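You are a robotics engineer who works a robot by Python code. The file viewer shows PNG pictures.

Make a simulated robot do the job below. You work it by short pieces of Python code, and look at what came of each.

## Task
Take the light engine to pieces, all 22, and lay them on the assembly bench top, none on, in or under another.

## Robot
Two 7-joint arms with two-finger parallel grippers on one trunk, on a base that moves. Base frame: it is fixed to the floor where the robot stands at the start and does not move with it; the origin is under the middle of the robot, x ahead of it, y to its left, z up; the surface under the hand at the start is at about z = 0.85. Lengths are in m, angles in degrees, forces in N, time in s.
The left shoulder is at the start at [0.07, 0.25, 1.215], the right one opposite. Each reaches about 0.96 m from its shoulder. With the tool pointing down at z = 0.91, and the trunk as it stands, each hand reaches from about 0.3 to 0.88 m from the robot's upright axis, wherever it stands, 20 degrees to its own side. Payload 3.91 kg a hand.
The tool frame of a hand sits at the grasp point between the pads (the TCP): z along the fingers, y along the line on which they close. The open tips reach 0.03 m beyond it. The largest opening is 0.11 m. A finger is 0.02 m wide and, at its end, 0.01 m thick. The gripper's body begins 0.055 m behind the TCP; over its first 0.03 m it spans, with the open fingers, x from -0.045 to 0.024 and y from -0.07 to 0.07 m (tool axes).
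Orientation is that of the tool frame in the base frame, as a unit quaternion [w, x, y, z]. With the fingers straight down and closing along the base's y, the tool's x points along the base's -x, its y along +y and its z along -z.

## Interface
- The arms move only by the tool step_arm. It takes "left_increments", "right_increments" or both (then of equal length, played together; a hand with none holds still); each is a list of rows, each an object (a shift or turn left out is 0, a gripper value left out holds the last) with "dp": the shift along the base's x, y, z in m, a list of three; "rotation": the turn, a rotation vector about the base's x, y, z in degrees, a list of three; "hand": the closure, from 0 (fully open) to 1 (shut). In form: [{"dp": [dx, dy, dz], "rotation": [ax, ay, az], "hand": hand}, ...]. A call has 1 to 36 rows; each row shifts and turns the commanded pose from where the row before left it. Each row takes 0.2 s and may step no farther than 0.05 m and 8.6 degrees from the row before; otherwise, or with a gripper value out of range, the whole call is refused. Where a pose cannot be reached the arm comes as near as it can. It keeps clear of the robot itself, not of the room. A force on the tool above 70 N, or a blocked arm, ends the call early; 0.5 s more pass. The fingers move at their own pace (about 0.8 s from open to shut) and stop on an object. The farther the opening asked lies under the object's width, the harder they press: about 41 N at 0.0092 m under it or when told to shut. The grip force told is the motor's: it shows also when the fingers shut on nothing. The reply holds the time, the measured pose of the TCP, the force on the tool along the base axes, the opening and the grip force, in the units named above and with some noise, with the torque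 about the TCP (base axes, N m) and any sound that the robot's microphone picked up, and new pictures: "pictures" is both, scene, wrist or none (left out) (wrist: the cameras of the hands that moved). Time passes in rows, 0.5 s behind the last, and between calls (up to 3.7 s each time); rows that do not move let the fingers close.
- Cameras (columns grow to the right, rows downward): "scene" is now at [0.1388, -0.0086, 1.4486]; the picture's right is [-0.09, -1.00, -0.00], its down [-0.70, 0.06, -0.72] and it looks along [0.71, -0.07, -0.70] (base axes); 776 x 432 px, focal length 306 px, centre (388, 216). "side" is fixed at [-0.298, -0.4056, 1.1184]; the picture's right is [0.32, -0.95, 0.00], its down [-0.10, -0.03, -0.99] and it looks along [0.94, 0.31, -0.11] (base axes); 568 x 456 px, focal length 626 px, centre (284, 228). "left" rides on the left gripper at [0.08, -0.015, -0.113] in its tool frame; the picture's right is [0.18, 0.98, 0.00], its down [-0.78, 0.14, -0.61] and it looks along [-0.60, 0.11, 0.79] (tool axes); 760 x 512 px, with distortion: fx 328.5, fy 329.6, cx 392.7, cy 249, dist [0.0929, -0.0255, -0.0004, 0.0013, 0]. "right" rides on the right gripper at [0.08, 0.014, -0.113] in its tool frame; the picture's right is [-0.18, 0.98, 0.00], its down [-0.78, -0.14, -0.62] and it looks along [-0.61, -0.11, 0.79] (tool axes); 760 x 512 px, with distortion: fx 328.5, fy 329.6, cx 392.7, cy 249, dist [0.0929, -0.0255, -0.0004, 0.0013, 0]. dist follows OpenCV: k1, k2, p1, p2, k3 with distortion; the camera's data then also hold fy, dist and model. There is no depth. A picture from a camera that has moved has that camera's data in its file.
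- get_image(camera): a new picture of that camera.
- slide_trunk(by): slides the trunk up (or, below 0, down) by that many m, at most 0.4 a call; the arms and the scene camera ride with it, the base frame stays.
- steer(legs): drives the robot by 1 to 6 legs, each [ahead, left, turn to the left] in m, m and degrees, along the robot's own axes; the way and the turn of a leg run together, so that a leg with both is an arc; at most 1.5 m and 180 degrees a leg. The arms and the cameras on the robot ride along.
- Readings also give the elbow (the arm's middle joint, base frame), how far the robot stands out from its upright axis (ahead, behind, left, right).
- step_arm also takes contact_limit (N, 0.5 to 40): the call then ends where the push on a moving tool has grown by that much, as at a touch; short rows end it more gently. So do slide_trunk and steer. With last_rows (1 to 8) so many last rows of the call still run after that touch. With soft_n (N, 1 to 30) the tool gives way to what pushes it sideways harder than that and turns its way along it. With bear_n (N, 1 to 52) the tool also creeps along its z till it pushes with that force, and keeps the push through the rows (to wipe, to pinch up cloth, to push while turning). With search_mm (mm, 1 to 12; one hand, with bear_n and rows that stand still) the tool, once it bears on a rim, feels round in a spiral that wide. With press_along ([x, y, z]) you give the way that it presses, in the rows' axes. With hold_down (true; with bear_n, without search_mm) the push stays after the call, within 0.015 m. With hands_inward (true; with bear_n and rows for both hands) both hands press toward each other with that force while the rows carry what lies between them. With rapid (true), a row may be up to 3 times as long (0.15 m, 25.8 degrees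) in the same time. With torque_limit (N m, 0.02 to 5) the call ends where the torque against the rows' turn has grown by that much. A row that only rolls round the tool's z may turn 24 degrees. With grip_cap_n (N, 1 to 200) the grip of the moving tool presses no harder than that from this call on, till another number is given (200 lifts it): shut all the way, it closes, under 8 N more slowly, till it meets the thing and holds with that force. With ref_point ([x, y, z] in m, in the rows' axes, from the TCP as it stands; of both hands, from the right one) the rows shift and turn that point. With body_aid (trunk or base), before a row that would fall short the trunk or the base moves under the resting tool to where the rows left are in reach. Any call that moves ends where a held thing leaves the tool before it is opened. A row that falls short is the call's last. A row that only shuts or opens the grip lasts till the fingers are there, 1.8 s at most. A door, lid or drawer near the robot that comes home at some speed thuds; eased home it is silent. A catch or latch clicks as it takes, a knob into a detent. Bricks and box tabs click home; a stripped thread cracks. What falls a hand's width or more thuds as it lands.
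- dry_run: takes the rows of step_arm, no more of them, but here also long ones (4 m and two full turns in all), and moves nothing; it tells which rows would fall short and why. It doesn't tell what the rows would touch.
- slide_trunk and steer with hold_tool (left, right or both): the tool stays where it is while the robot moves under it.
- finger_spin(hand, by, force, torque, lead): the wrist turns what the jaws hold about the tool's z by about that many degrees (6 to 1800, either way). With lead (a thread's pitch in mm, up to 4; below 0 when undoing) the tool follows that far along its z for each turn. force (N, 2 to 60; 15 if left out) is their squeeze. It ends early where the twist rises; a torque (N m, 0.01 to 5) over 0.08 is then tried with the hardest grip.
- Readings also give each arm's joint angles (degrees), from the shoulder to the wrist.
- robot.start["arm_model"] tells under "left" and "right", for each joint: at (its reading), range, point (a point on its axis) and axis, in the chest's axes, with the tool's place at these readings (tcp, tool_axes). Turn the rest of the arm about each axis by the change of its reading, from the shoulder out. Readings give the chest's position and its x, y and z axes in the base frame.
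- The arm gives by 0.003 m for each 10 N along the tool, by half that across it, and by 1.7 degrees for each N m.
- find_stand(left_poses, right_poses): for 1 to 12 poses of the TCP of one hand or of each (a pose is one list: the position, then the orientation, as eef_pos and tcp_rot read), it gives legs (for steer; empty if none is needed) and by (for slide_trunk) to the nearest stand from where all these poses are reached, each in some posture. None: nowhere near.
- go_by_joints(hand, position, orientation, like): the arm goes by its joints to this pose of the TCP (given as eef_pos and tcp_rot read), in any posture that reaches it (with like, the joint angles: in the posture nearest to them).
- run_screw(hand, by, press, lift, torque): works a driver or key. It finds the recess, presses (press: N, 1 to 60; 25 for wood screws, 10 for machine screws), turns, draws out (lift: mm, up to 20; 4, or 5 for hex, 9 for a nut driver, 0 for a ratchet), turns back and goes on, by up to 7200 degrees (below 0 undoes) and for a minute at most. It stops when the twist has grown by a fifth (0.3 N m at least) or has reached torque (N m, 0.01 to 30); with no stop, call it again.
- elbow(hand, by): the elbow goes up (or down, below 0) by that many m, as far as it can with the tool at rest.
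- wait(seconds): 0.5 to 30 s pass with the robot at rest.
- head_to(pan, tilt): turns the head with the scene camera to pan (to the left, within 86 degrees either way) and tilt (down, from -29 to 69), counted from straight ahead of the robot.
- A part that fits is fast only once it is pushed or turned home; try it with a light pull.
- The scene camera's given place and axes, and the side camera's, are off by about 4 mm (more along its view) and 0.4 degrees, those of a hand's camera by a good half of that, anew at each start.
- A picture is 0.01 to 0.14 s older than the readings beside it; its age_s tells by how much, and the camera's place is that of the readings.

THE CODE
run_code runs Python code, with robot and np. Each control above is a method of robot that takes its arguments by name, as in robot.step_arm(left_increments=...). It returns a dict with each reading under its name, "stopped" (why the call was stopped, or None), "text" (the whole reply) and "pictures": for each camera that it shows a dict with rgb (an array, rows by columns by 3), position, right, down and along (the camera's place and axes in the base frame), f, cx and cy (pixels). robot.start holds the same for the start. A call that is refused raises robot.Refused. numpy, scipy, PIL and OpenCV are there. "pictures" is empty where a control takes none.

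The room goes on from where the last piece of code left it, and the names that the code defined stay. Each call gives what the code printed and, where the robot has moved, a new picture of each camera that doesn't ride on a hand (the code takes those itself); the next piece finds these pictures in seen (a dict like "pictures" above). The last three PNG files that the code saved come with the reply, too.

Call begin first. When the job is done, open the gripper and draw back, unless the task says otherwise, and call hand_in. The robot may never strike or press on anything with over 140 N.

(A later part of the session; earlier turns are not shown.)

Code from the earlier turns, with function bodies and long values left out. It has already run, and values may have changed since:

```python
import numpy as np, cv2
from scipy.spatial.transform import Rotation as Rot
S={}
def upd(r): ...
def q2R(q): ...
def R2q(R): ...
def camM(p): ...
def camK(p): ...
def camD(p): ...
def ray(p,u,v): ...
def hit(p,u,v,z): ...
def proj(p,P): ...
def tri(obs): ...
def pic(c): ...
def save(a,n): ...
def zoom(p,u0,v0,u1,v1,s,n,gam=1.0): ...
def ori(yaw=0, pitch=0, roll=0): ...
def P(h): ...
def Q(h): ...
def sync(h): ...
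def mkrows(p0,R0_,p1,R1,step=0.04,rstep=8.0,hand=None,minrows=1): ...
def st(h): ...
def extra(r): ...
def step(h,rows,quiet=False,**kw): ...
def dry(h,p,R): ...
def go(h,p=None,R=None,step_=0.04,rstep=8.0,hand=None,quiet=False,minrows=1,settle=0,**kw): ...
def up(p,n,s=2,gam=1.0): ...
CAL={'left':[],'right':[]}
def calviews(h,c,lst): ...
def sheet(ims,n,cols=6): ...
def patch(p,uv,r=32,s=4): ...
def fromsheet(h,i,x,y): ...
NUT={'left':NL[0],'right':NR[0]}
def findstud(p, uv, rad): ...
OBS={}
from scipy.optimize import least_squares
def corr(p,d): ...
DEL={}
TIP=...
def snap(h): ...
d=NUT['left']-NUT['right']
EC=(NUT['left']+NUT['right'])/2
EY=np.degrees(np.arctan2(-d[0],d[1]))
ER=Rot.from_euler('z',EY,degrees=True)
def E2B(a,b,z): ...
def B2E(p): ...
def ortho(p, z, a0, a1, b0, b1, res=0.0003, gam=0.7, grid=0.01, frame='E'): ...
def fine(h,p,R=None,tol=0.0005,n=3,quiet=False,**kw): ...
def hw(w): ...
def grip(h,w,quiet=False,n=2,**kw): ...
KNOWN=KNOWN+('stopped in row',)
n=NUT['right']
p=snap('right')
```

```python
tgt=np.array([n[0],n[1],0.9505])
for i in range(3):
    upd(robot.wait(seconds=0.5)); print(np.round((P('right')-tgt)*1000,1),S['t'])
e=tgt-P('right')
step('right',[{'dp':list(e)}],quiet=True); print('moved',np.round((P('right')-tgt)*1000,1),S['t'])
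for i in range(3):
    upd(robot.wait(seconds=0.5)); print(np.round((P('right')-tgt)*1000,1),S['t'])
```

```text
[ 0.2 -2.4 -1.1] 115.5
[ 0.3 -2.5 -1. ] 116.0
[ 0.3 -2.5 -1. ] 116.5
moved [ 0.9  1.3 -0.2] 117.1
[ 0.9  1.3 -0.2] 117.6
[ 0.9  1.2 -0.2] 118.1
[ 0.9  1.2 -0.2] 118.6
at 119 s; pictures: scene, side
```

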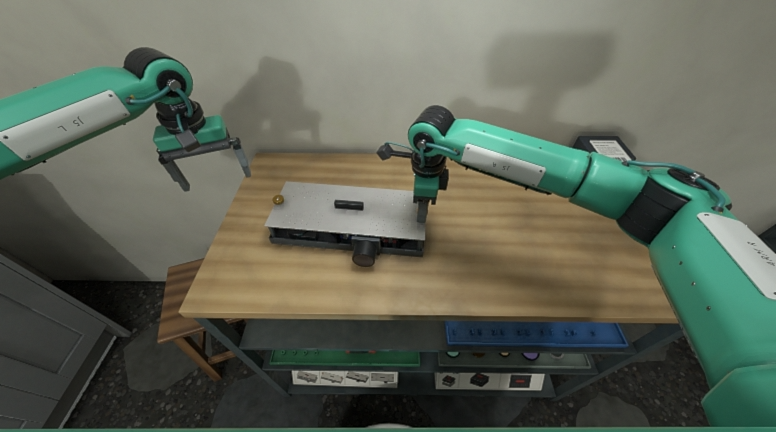

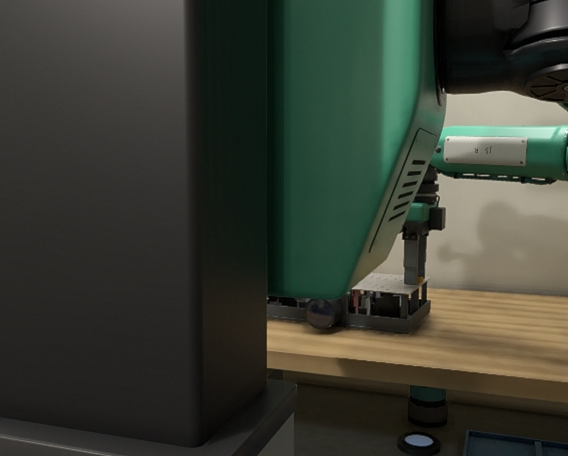

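```python
c=np.zeros(3); log=[]
for d in [(0,0,0.003),(0,0.002,0),(0,-0.002,0),(0.002,0,0),(-0.002,0,0),(0,-0.002,0),(0,0.002,0),(0,0,0.002),(0,0,-0.002),(0,0.0005,0),(0,-0.0005,0),(0,0,-0.003)]:
    step('right',[{'dp':list(d)},{}],quiet=True); c+=d
    p=snap('right'); uv=findstud(p,proj(p,n),0.0029*328/0.15*1.05)
    X=hit(p,*uv,n[2])
    # stud position relative to TCP (base axes), assuming commanded height
    print('cmd',np.round(c*1000,1),'read-cmd',np.round((P('right')-tgt-c)*1000,1),'uv',np.round(uv,1),'stud by reading',np.round((X-n)*1000,1)[:2],np.round((Q('right')*ori(-97).inv()).as_rotvec(degrees=True),2))
```

```text
cmd [0. 0. 3.] read-cmd [1.  1.1 1.2] uv [389.  209.6] stud by reading [-0.2 -0.7] [ 0.23 -0.26 -0.06]
cmd [0. 2. 3.] read-cmd [0.5 1.9 0.1] uv [389.8 211.8] stud by reading [1.1 1.8] [ 0.23 -0.26 -0.06]
cmd [0. 0. 3.] read-cmd [0.5 0.8 0.7] uv [389.  209.6] stud by reading [0.4 0. ] [ 0.23 -0.26 -0.06]
cmd [2. 0. 3.] read-cmd [ 0.7  0.7 -0.5] uv [385.3 209.3] stud by reading [1.7 1.3] [ 0.23 -0.26 -0.06]
cmd [0. 0. 3.] read-cmd [-0.6  0.1  1.4] uv [386.7 210. ] stud by reading [-0.2  0.6] [ 0.23 -0.26 -0.06]
cmd [ 0. -2.  3.] read-cmd [0.4 0.3 0.7] uv [386.5 207. ] stud by reading [-0.7 -1.8] [ 0.23 -0.26 -0.06]
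cmd [0. 0. 3.] read-cmd [-0.2  0.4  0.3] uv [388.  207.4] stud by reading [0.2 1. ] [ 0.23 -0.26 -0.06]
cmd [0. 0. 5.] read-cmd [-0.4  1.7  0.3] uv [389.2 206.8] stud by reading [ 0.7 -0.1] [ 0.23 -0.26 -0.06]
cmd [0. 0. 3.] read-cmd [ 0.3  0.7 -0.5] uv [389.1 210. ] stud by reading [-0.5  0.8] [ 0.23 -0.26  0.03]
cmd [0.  0.5 3. ] read-cmd [ 0.3  0.2 -0.5] uv [389.1 210.3] stud by reading [-0.5  0.6] [ 0.23 -0.26 -0.06]
cmd [0. 0. 3.] read-cmd [ 0.3  0.6 -0.5] uv [389.1 210.1] stud by reading [-0.5  0.6] [ 0.23 -0.26 -0.06]
cmd [0. 0. 0.] read-cmd [ 0.3  0.1 -1. ] uv [388.6 212.2] stud by reading [1.5 0.4] [ 0.23 -0.26 -0.06]
at 125 s; pictures: scene, side
```

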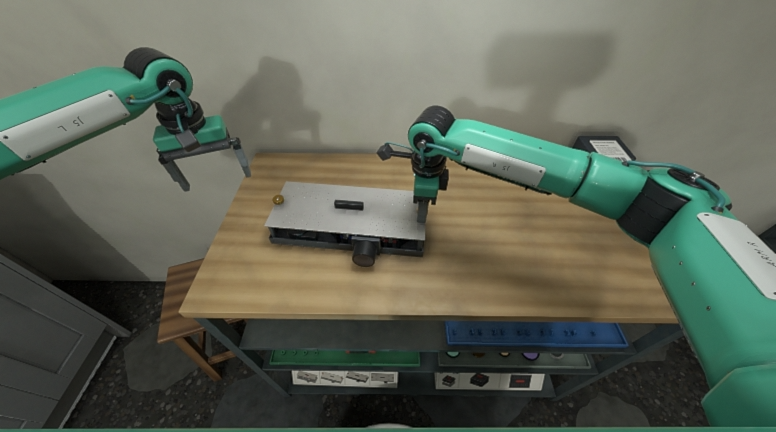

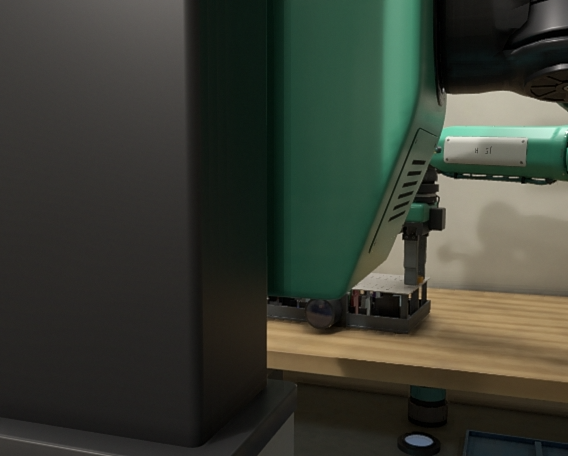

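```python
def PR(h): return np.array(S[h+'_eef_pos'],float)
def QR(h): return q2R(S[h+'_tcp_rot'])
EST={}
def reset(h): EST[h]=[PR(h),QR(h),0.7**2,0.2**2]
reset('left');reset('right')
EST['right'][0]=tgt+np.array([0.3,0.7,0.1])/1000; EST['right'][2]=0.3**2
def P(h): return EST[h][0].copy()
def Q(h): return EST[h][1]
def track(h,rows,r,kw):
    if r['stopped'] or any(k in kw for k in('soft_n','bear_n','ref_point','body_aid')) or 'out of reach' in r['text']:
        reset(h); return
    p,R,v,vr=EST[h]; L=0;A=0
    for w in rows:
        d=np.array(w.get('dp',[0,0,0])); a=np.array(w.get('rotation',[0,0,0]))
        p=p+d; R=Rot.from_rotvec(a,degrees=True)*R; L+=np.linalg.norm(d); A+=np.linalg.norm(a)
    if L>0.0008 or A>0.5:
        v+=0.2**2+(L*3)**2+(A*0.004)**2; k=v/(v+0.7**2); 
        if np.linalg.norm(PR(h)-p)>0.004: print('  pose jump',np.round((PR(h)-p)*1000,1)); k=1;v=0.7**2/1e-3*1e-3
        p=p+k*(PR(h)-p); v=max((1-k)*v,0.7**2 if k==1 else 0)
        vr+=0.05**2+(A*0.002)**2; k=vr/(vr+0.2**2); e=(QR(h)*R.inv()).as_rotvec()
        if np.linalg.norm(e)>0.025: print('  rot jump',np.round(np.degrees(e),1)); k=0.99
        R=Rot.from_rotvec(k*e)*R; vr=(1-k)*vr
    EST[h]=[p,R,v,vr]
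def step(h,rows,quiet=False,**kw):
    r=upd(robot.step_arm(**{h+'_increments':rows},**kw)); track(h,rows,r,kw)
    e=extra(r)
    if r['stopped'] or e: print('  >>',(r['stopped'] or '')[:110],e)
    if not quiet: print(st(h))
    return r
def snap(h):
    p=corr(pic(h),DEL[h]); p['tcp']=P(h); p['R']=Q(h); p['h']=h
    p['position']=p['position']+P(h)-PR(h)
    return p
def fine(h,p,R=None,tol=0.0007,quiet=False,**kw):
    R=Q(h) if R is None else R; p=np.array(p,float)
    r=go(h,p,R,quiet=True,**kw)
    if not r['stopped'] and tol<np.linalg.norm(P(h)-p)<0.008: r=go(h,p,R,quiet=True)
    if not quiet: print(st(h),'err mm',np.round((P(h)-p)*1000,1))
    return r
def spin(h,by,**kw):
    r=upd(robot.finger_spin(hand=h,by=by,**kw)); reset(h); print(r['stopped'],extra(r)); print(st(h),S['t']); return r
r=spin('right',-720,force=15,torque=0.5,lead=-1.0)
p=snap('right'); up(p,'a',2,0.7)
```

```text
None ['fingers rolled: -720.0', 'strokes: 6']
right p=[ 0.7477 -0.2855  0.9535] ypr=[-97.    0.3   0.4] F=[-0.1, -0.4, -0.2] M=[0.0, -0.01, 0.0] w=0.0392 ff=0.1 183.6
at 184 s; pictures: scene, side, a.png
```

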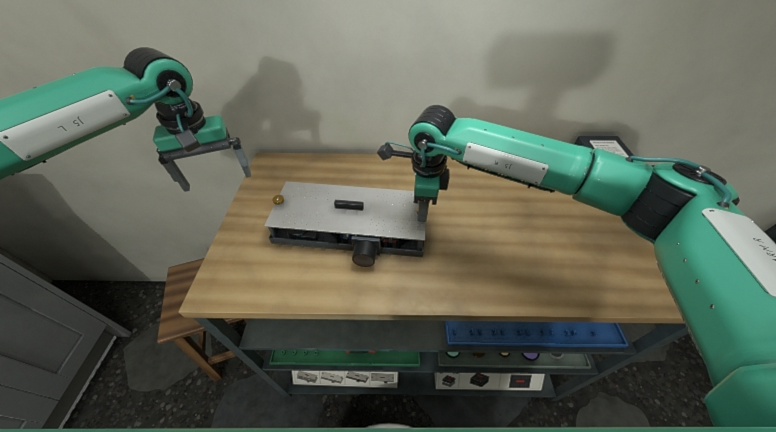

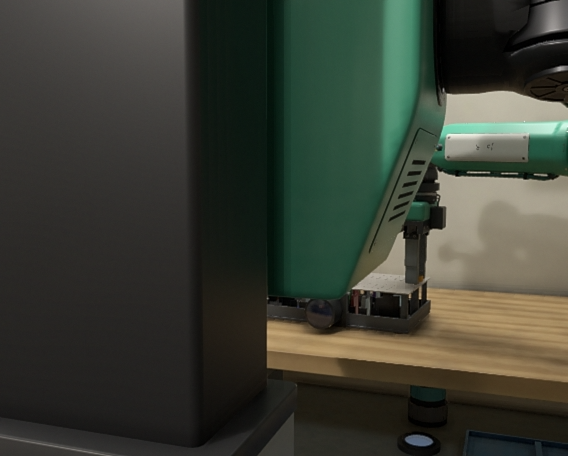

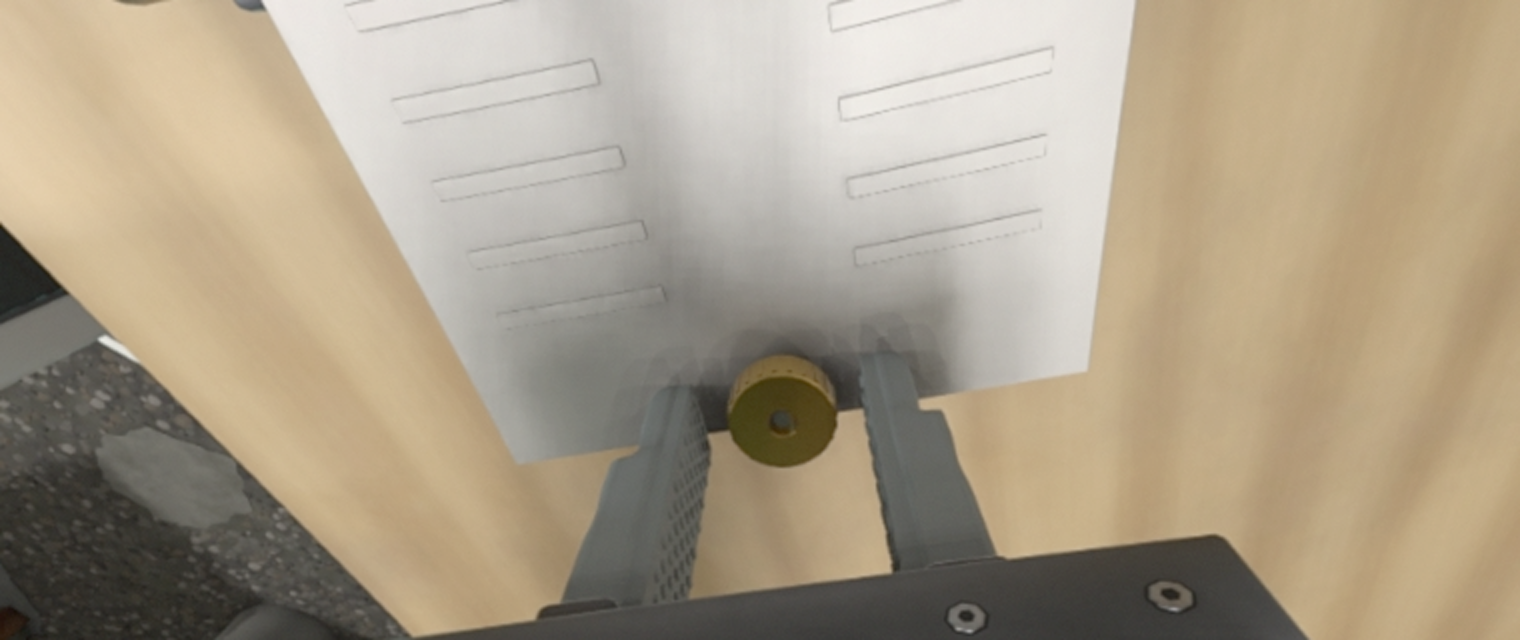

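```python
r=spin('right',-1800,force=15,torque=0.5,lead=-1.0)
p=snap('right'); up(p,'a',2,0.7)
```

```text
None ['fingers rolled: -1030.0', 'strokes: 7']
right p=[ 0.7485 -0.2856  0.9564] ypr=[32.9 -0.5 -0. ] F=[0.7, 0.7, 0.5] M=[0.0, 0.04, -0.03] w=0.0399 ff=0.1 258.8
at 259 s; pictures: scene, side, a.png
```

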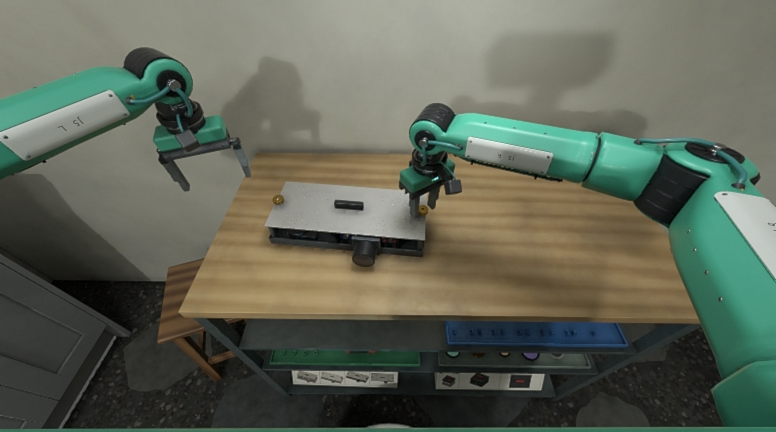

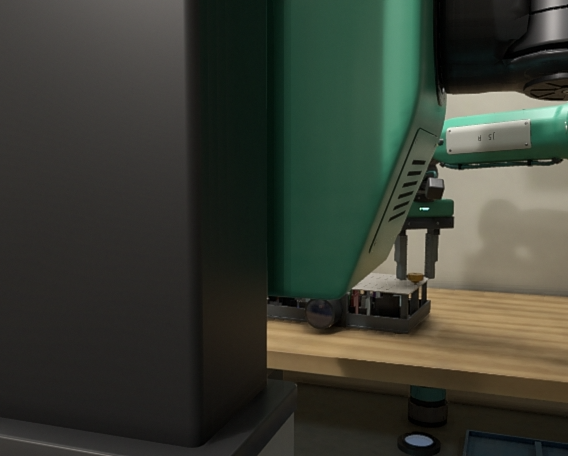

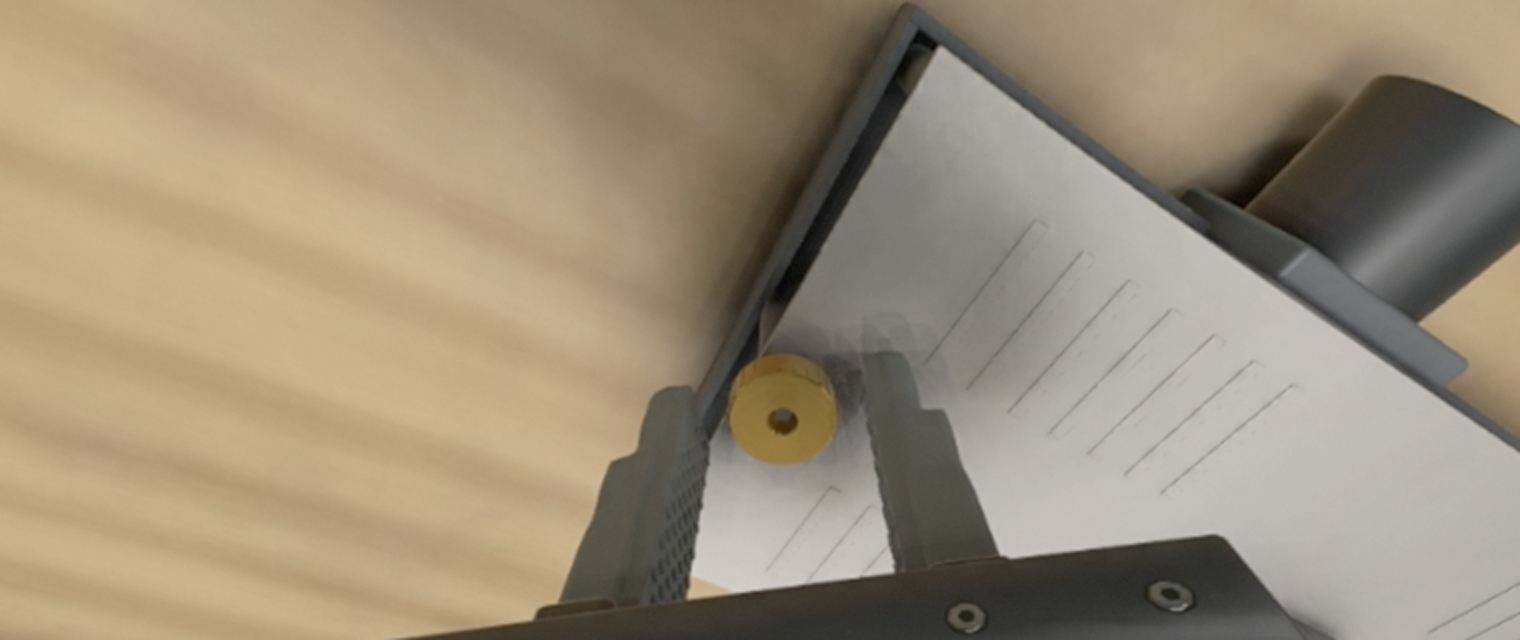

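```python
r=spin('right',-1800,force=15,torque=0.5,lead=-0.8)
p=snap('right'); up(p,'a',2,0.7)
```

```text
it has come off its thread and is still held ['fingers rolled: -180.0', 'strokes: 2', 'stopped: it has come off its thread and is still held']
right p=[ 0.7487 -0.2867  0.9623] ypr=[33.1 -0.5  0.1] F=[-0.6, -0.2, -0.5] M=[-0.01, 0.02, -0.02] w=0.025 ff=11.5 275.4
at 275 s; pictures: scene, side, a.png
```

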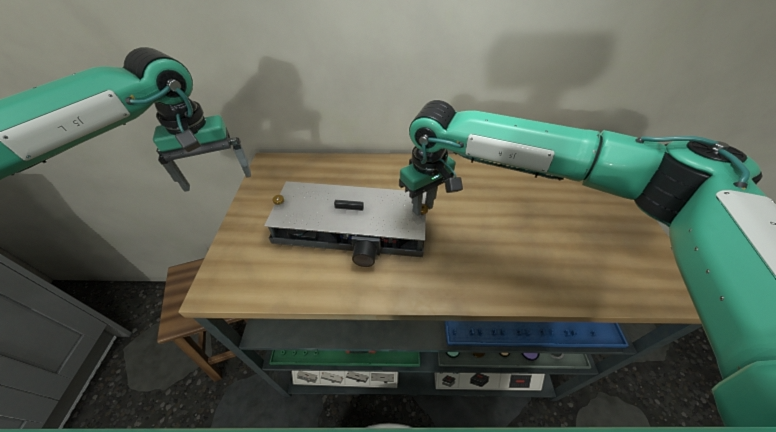

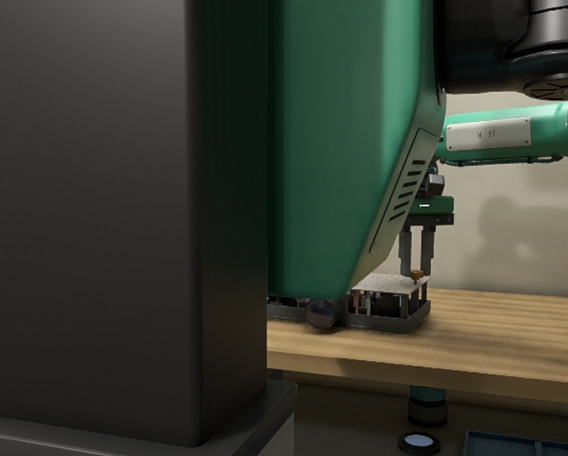

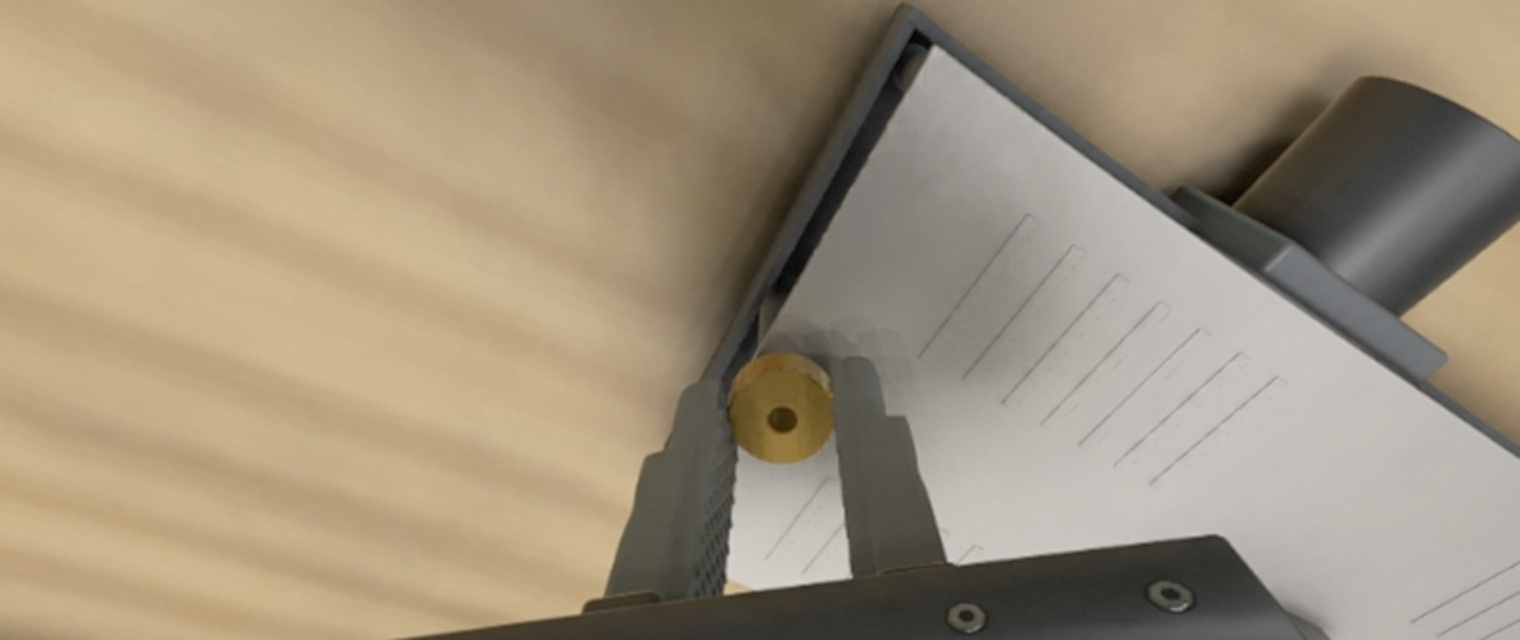

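```python
go('right',P('right')+[0,0,0.02],step_=0.002,contact_limit=5)
go('right',P('right')+[0,0,0.03])
go('right',[0.86,-0.66,0.99],ori(-20),step_=0.03)
fine('right',[0.86,-0.66,0.895],ori(-20),step_=0.02)
r=go('right',[0.86,-0.66,0.878],ori(-20),step_=0.0008,contact_limit=2.5)
p=snap('right'); up(p,'a',2,0.7)
```

```text
right p=[ 0.7486 -0.2862  0.9821] ypr=[33.1 -0.4  0. ] F=[-0.8, 0.4, -0.7] M=[0.01, 0.03, -0.02] w=0.0247 ff=38.7
right p=[ 0.7486 -0.2865  1.0122] ypr=[33.1 -0.4  0. ] F=[-0.2, -0.2, 0.1] M=[0.0, -0.02, -0.01] w=0.0247 ff=38.9
right p=[ 0.8602 -0.6608  0.9904] ypr=[-19.9   0.    0. ] F=[-0.5, 0.1, -0.8] M=[0.03, 0.02, -0.03] w=0.0247 ff=38.8
right p=[ 0.8601 -0.6596  0.8945] ypr=[-19.9   0.    0.1] F=[-0.8, 1.0, -0.8] M=[-0.02, -0.02, -0.01] w=0.0247 ff=37.9 err mm [ 0.1  0.4 -0.5]
  >> stopped in row 13 (right hand): the force on the tool changed by as much as was asked; the commanded pose now  []
right p=[ 0.8615 -0.6599  0.8858] ypr=[-19.8   0.    0.1] F=[-0.3, 0.0, -0.3] M=[0.02, 0.05, -0.01] w=0.0247 ff=38.6
at 288 s; pictures: scene, side, a.png
```

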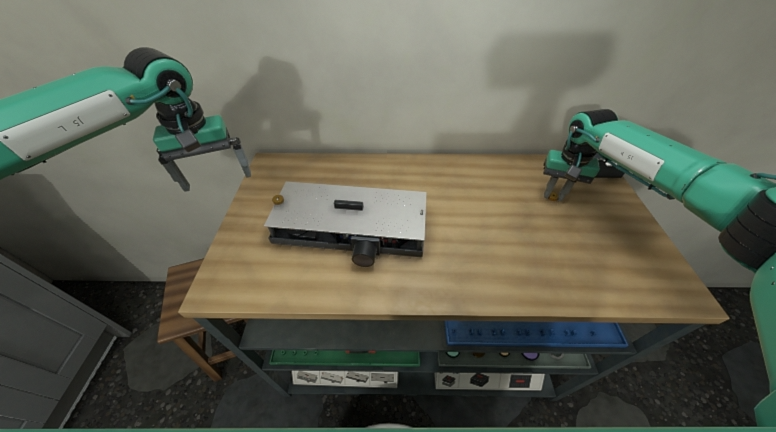

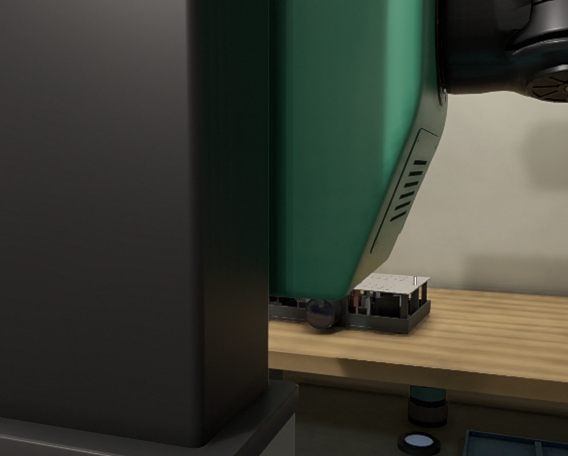

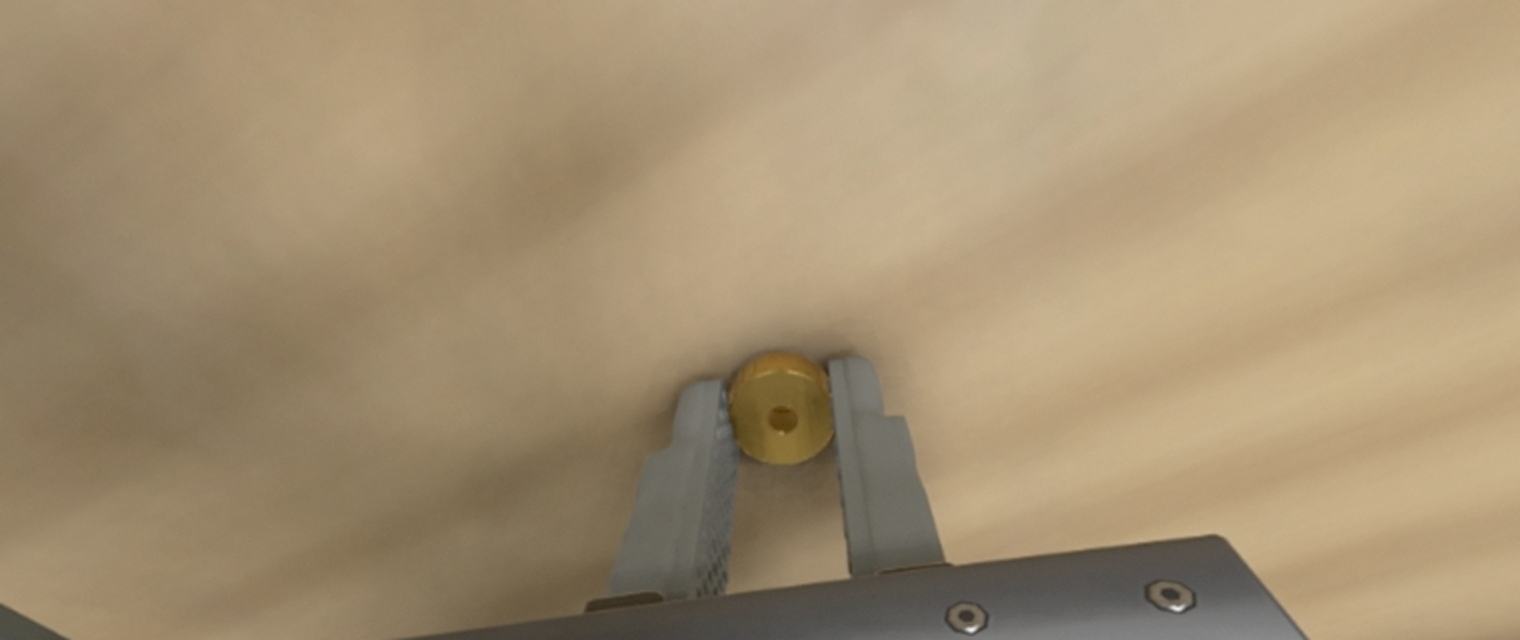

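```python
grip('right',0.05)
go('right',P('right')+[0,0,0.06],step_=0.02)
p=snap('right'); up(p,'a',1,0.7)
go('right',[0.72,-0.55,1.05],ori(-20))
n=NUT['left']; reset('left')
go('left',[n[0],n[1],1.0],ori(83),hand=hw(0.044))
fine('left',[n[0],n[1],0.975],ori(83),step_=0.01)
fine('left',[n[0],n[1],0.9505],ori(83),step_=0.004,contact_limit=4)
p=snap('left'); up(p,'b',2,0.7); print(proj(p,n)*2)
```

```text
right p=[ 0.8615 -0.6599  0.8858] ypr=[-19.8   0.    0.1] F=[0.7, 0.0, 0.0] M=[0.03, 0.0, -0.02] w=0.0505 ff=0.1
right p=[ 0.8611 -0.6592  0.946 ] ypr=[-19.8   0.    0.1] F=[0.8, 0.6, 0.5] M=[0.03, -0.01, -0.02] w=0.0505 ff=0.2
right p=[ 0.7205 -0.5517  1.0495] ypr=[-20.1  -0.   -0. ] F=[-0.2, -0.1, -0.2] M=[0.0, 0.01, -0.02] w=0.0505 ff=0.1
left p=[0.7892 0.0605 0.9996] ypr=[82.9  0.1  0. ] F=[0.7, -0.1, 0.4] M=[0.0, 0.02, 0.0] w=0.0438 ff=0.0
left p=[0.7893 0.0601 0.975 ] ypr=[83.  0.  0.] F=[-1.0, -0.2, 0.6] M=[0.0, 0.01, -0.04] w=0.0438 ff=0.1 err mm [0. 0. 0.]
left p=[0.7892 0.0598 0.9506] ypr=[83.1 -0.1 -0. ] F=[-0.3, 0.2, 0.6] M=[0.01, 0.0, -0.01] w=0.0438 ff=0.0 err mm [-0.1 -0.3  0.1]
[782.184  417.0267]
at 297 s; pictures: scene, side, a.png, b.png
```

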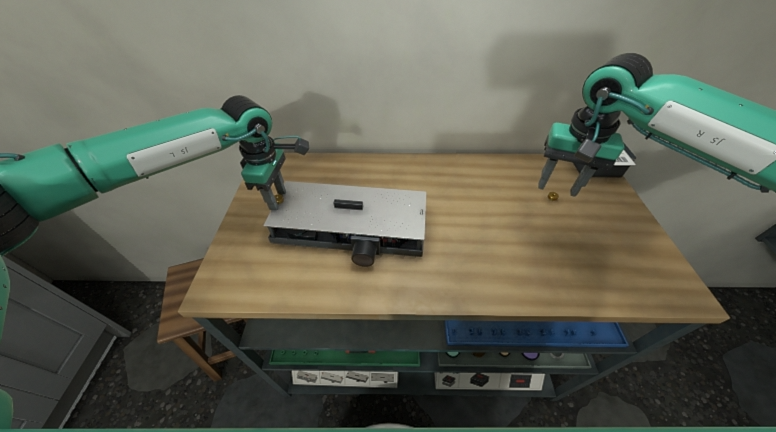

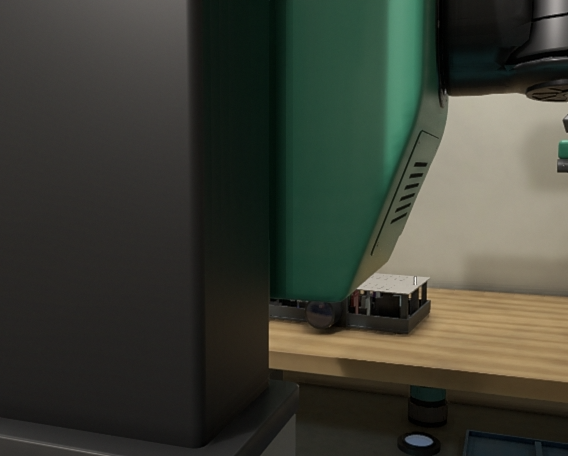

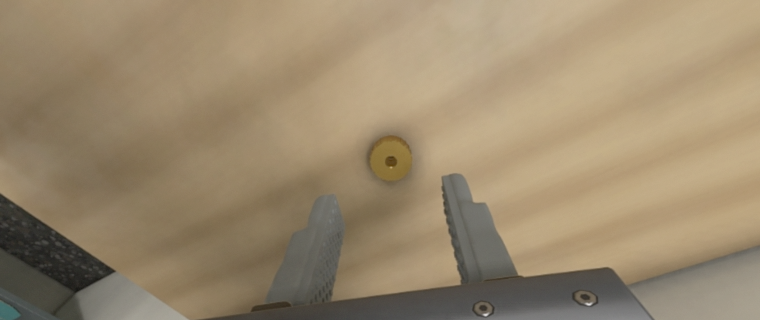

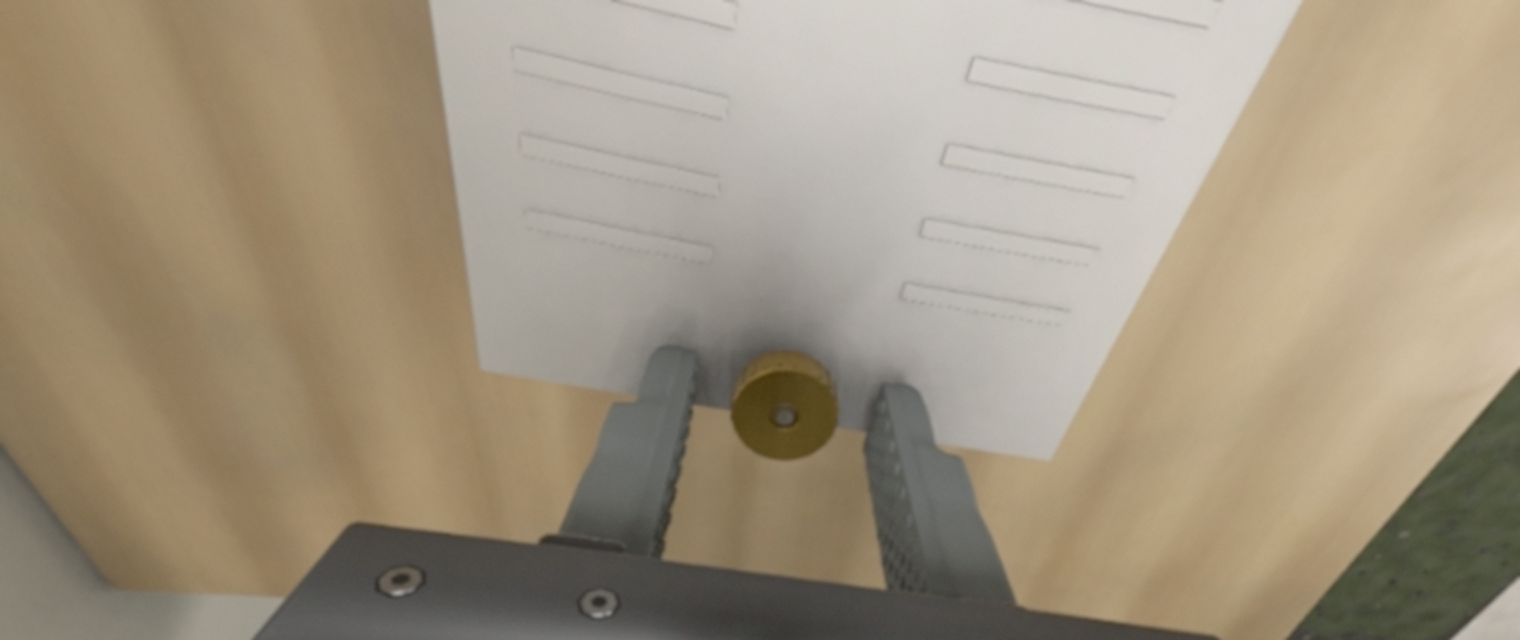

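```python
for i in range(3):
    r=spin('left',-1800,force=15,torque=0.5,lead=-0.8)
    if r['stopped']: break
p=snap('left'); up(p,'a',2,0.7)
```

```text
None ['fingers rolled: -1100.0', 'strokes: 7']
left p=[0.7897 0.0597 0.9546] ypr=[-75.9   0.6  -0.6] F=[0.4, 0.6, -0.2] M=[0.0, 0.0, -0.02] w=0.0392 ff=0.0 370.7
it has come off its thread and is still held ['fingers rolled: -550.0', 'strokes: 4', 'stopped: it has come off its thread and is still held']
left p=[0.7913 0.0593 0.9611] ypr=[-65.3   0.5  -0.3] F=[0.1, -0.5, 0.1] M=[-0.02, -0.01, 0.0] w=0.0249 ff=12.2 412.1
at 412 s; pictures: scene, side, a.png
```

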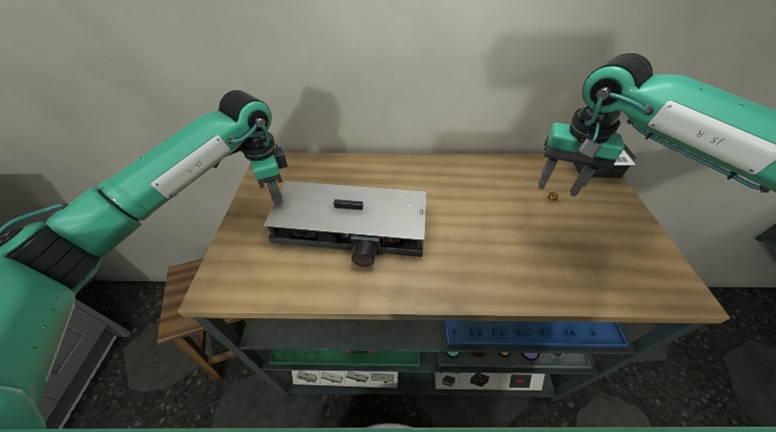

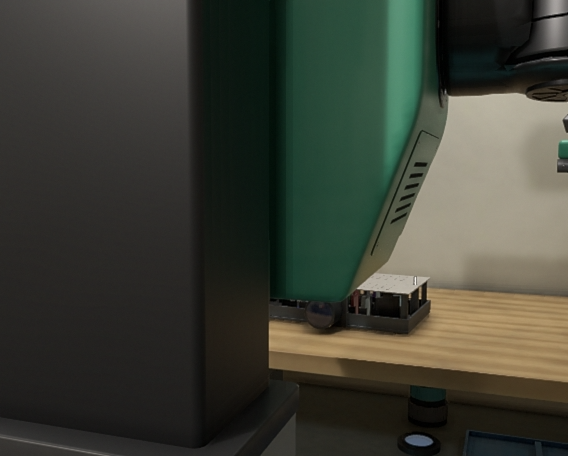

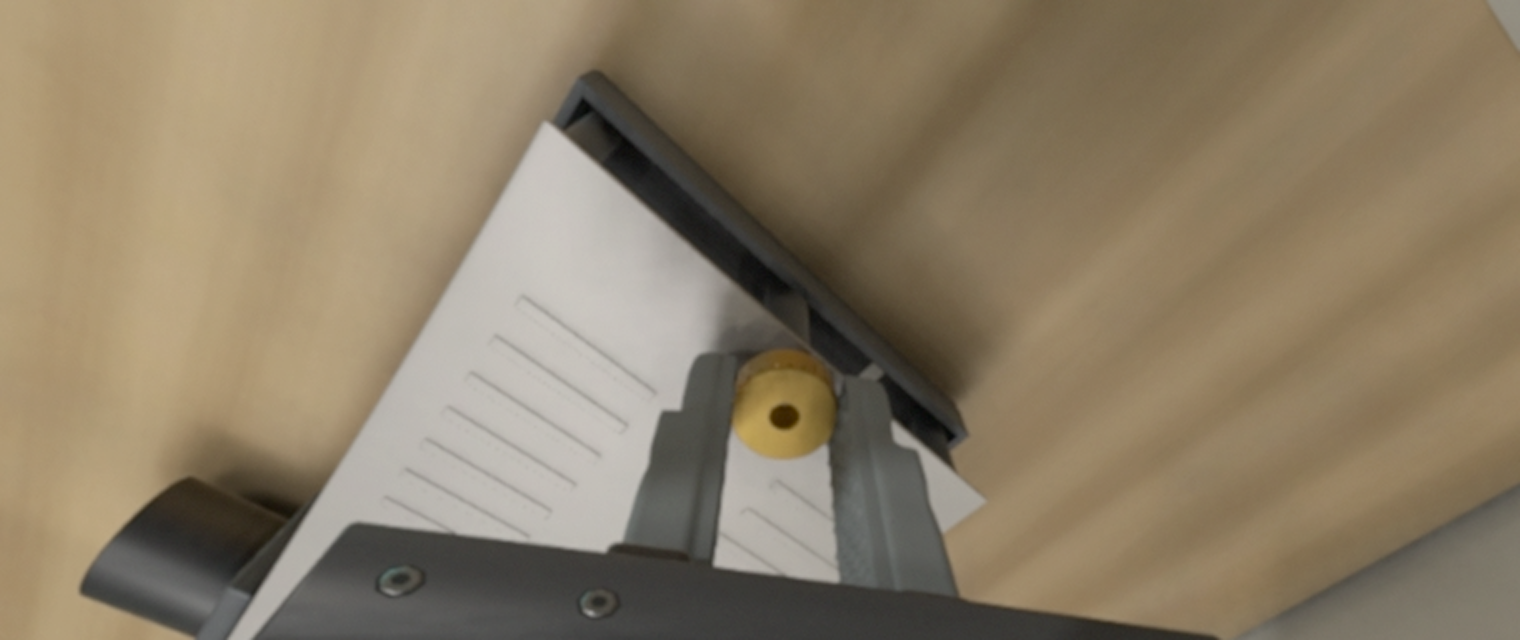

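```python
print(S['left_joint angles'],S['left_elbow'])
go('left',P('left')+[0,0,0.02],step_=0.002,contact_limit=5)
go('left',P('left')+[0,0,0.03])
print(dry('left',[0.94,0.12,0.89],Q('left')))
print(S['left_joint angles'],S['left_elbow'])
```

```text
[62.8, 38.4, -58.8, 86.4, -112.2, 101.6, 154.8] [0.4955, 0.2795, 1.0901]
left p=[0.7903 0.0599 0.9813] ypr=[-65.3   0.5  -0.3] F=[-0.5, 1.5, -0.2] M=[0.04, 0.0, 0.01] w=0.0244 ff=39.1
left p=[0.7908 0.0592 1.0115] ypr=[-65.3   0.5  -0.3] F=[0.1, -0.1, 0.2] M=[-0.01, 0.0, -0.04] w=0.0244 ff=39.3
every row is in reach
[66.6, 38.3, -57.3, 87.2, -109.7, 106.3, 155.7] [0.5065, 0.2819, 1.1105]
at 415 s; pictures: scene, side
```

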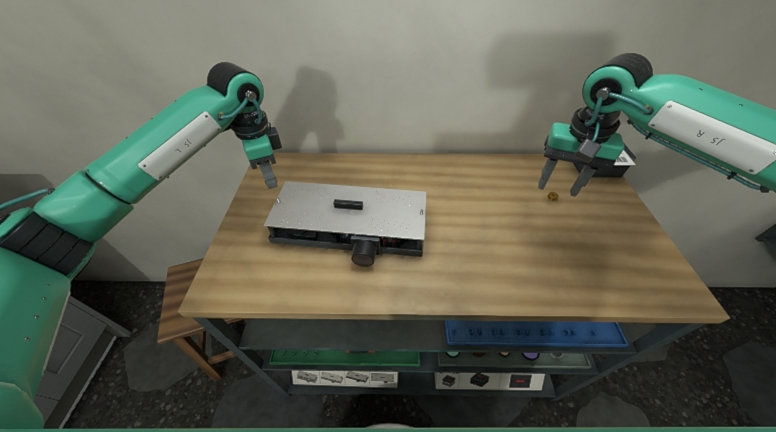

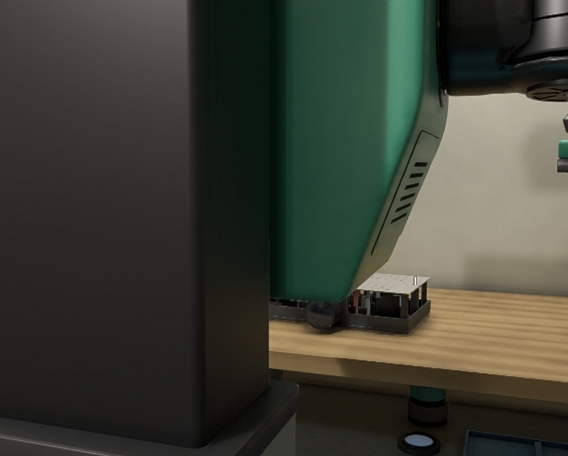

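```python
go('left',[0.82,0.09,1.03],ori(180),quiet=True); go('left',[0.85,0.11,1.03],ori(90),quiet=True); go('left',[0.94,0.13,1.0],ori(10))
print(S['left_joint angles'],S['left_elbow'])
fine('left',[0.94,0.13,0.895],ori(10),step_=0.02)
r=go('left',[0.94,0.13,0.878],ori(10),step_=0.0008,contact_limit=2.5)
if r['stopped'] and P('left')[2]<0.888:
    grip('left',0.05); go('left',P('left')+[0,0,0.08],step_=0.02)
p=snap('left'); up(p,'a',1,0.7)
```

```text
left p=[0.9403 0.1304 1.0003] ypr=[10.   0.1  0.2] F=[-1.0, 0.2, -0.4] M=[0.04, -0.01, 0.0] w=0.0244 ff=39.0
[83.6, 25.2, -78.6, 39.1, -100.6, 91.0, -156.6] [0.5726, 0.1983, 1.1928]
left p=[0.9397 0.1304 0.8951] ypr=[10.  -0.  -0.1] F=[0.4, -0.3, -0.7] M=[0.01, -0.03, -0.01] w=0.0244 ff=39.5 err mm [-0.3  0.4  0.1]
  >> stopped in row 14 (left hand): the force on the tool changed by as much as was asked; the commanded pose now l []
left p=[0.9391 0.1298 0.8864] ypr=[10.1 -0.1 -0.4] F=[-0.7, 0.1, 0.3] M=[0.04, 0.04, -0.01] w=0.0244 ff=39.6
left p=[0.9391 0.1298 0.8864] ypr=[10.1 -0.1 -0.4] F=[0.1, 0.9, -0.8] M=[0.01, 0.03, 0.02] w=0.0504 ff=0.0
left p=[0.9392 0.1299 0.9654] ypr=[10.1 -0.  -0.3] F=[0.6, -0.5, 0.1] M=[-0.03, -0.01, 0.0] w=0.0504 ff=0.1
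at 432 s; pictures: scene, side, a.png
```

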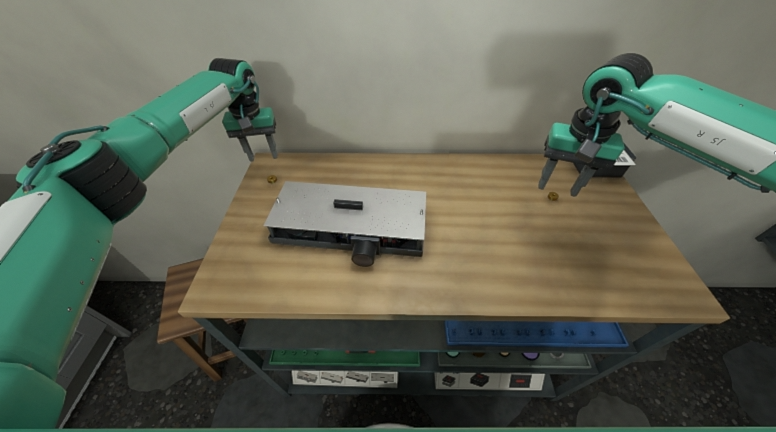

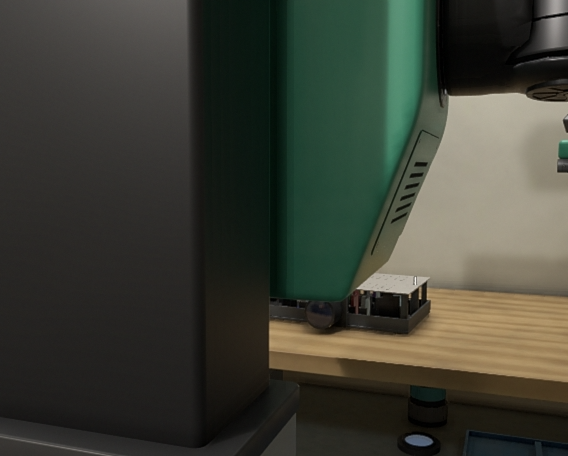

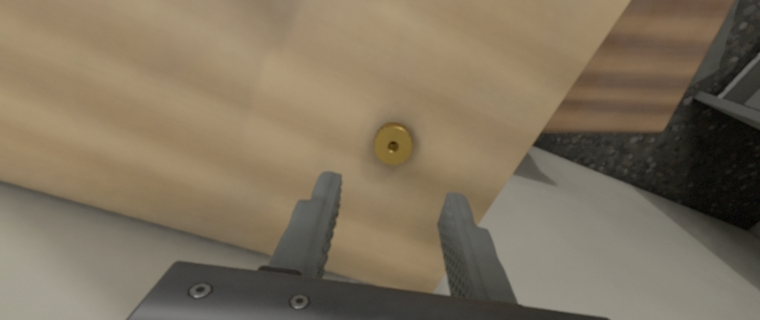

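```python
go('left',[0.68,0.22,1.08],ori(20))
reset('right')
c=E2B(0,0,1.02)
go('right',c,ori(EY-90),hand=hw(0.04))
fine('right',E2B(0,0,0.985),ori(EY-90),step_=0.01)
p=snap('right'); up(p,'a',2,0.7)
save(ortho(p,0.935,-0.05,0.05,-0.06,0.06,0.0002),'b')
```

```text
left p=[0.6794 0.2197 1.0788] ypr=[19.9  0.1  0.1] F=[-0.5, -0.2, -0.1] M=[0.02, -0.04, -0.04] w=0.0504 ff=0.0
right p=[ 0.7681 -0.1131  1.0216] ypr=[-96.5  -0.1   0. ] F=[-0.8, 0.2, 0.5] M=[0.03, -0.01, 0.0] w=0.0406 ff=0.0
right p=[ 0.7694 -0.1129  0.9844] ypr=[-96.6  -0.1  -0. ] F=[0.2, 0.4, 0.8] M=[0.04, -0.01, 0.02] w=0.0406 ff=0.0 err mm [ 0.  -0.1 -0.6]
at 439 s; pictures: scene, side, a.png, b.png
```

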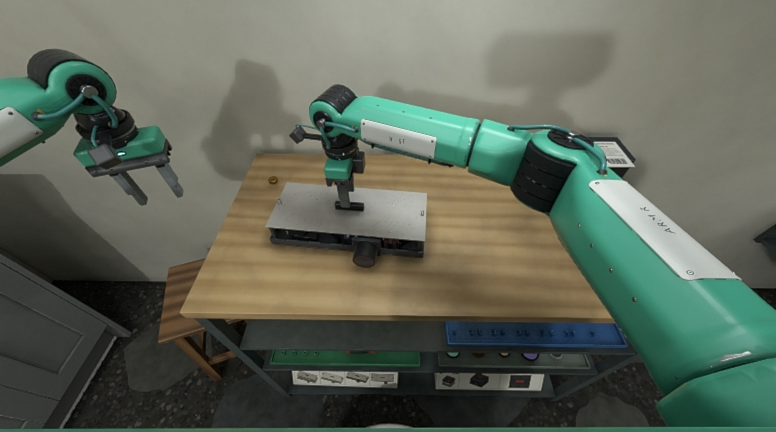

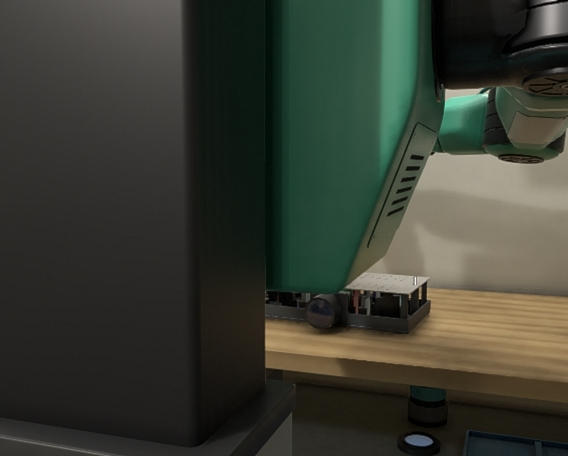

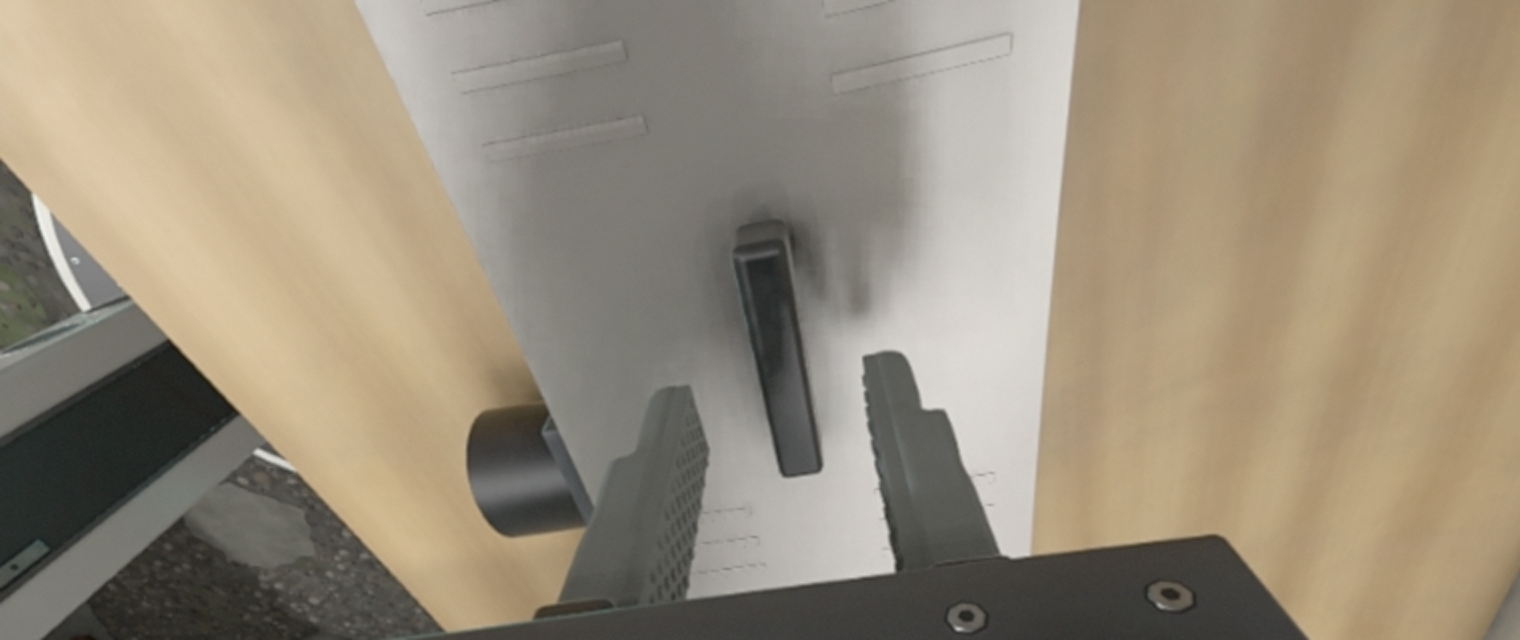

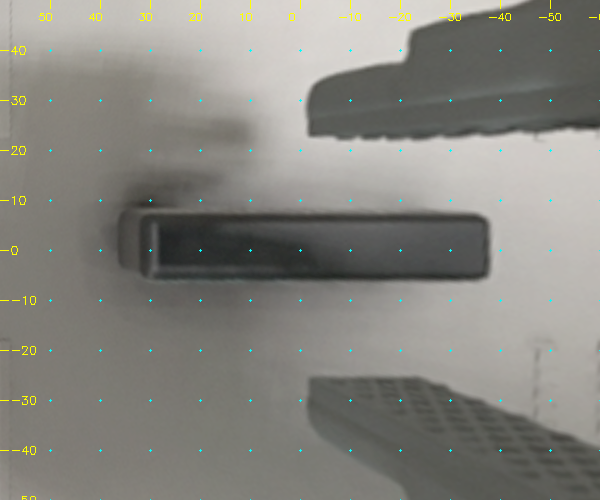

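```python
fine('right',E2B(0.0005,0,0.950),ori(EY-90),step_=0.004,contact_limit=4)
step('right',[{'hand':1.0},{},{}],grip_cap_n=35)
r=go('right',P('right')+[0,0,0.025],step_=0.0015,contact_limit=10)
upd(robot.wait(seconds=1)); print(st('right'))
p=snap('right'); up(p,'a',2,0.7)
```

```text
right p=[ 0.7703 -0.1125  0.9498] ypr=[-96.6  -0.1  -0. ] F=[0.5, -0.4, 0.9] M=[0.01, 0.02, -0.02] w=0.0406 ff=0.0 err mm [ 0.5  0.4 -0.2]
right p=[ 0.7703 -0.1125  0.9498] ypr=[-96.6  -0.1  -0. ] F=[-2.5, 2.1, 0.4] M=[0.01, -0.07, -0.07] w=0.0137 ff=32.6
right p=[ 0.771  -0.1128  0.9747] ypr=[-96.6  -0.1  -0.1] F=[0.4, 0.0, -3.0] M=[0.01, 0.01, -0.01] w=0.0137 ff=32.0
right p=[ 0.771  -0.1128  0.9747] ypr=[-96.6  -0.1  -0.1] F=[-0.4, -0.2, -2.9] M=[0.0, -0.02, 0.01] w=0.0137 ff=33.3
at 448 s; pictures: scene, side, a.png
```

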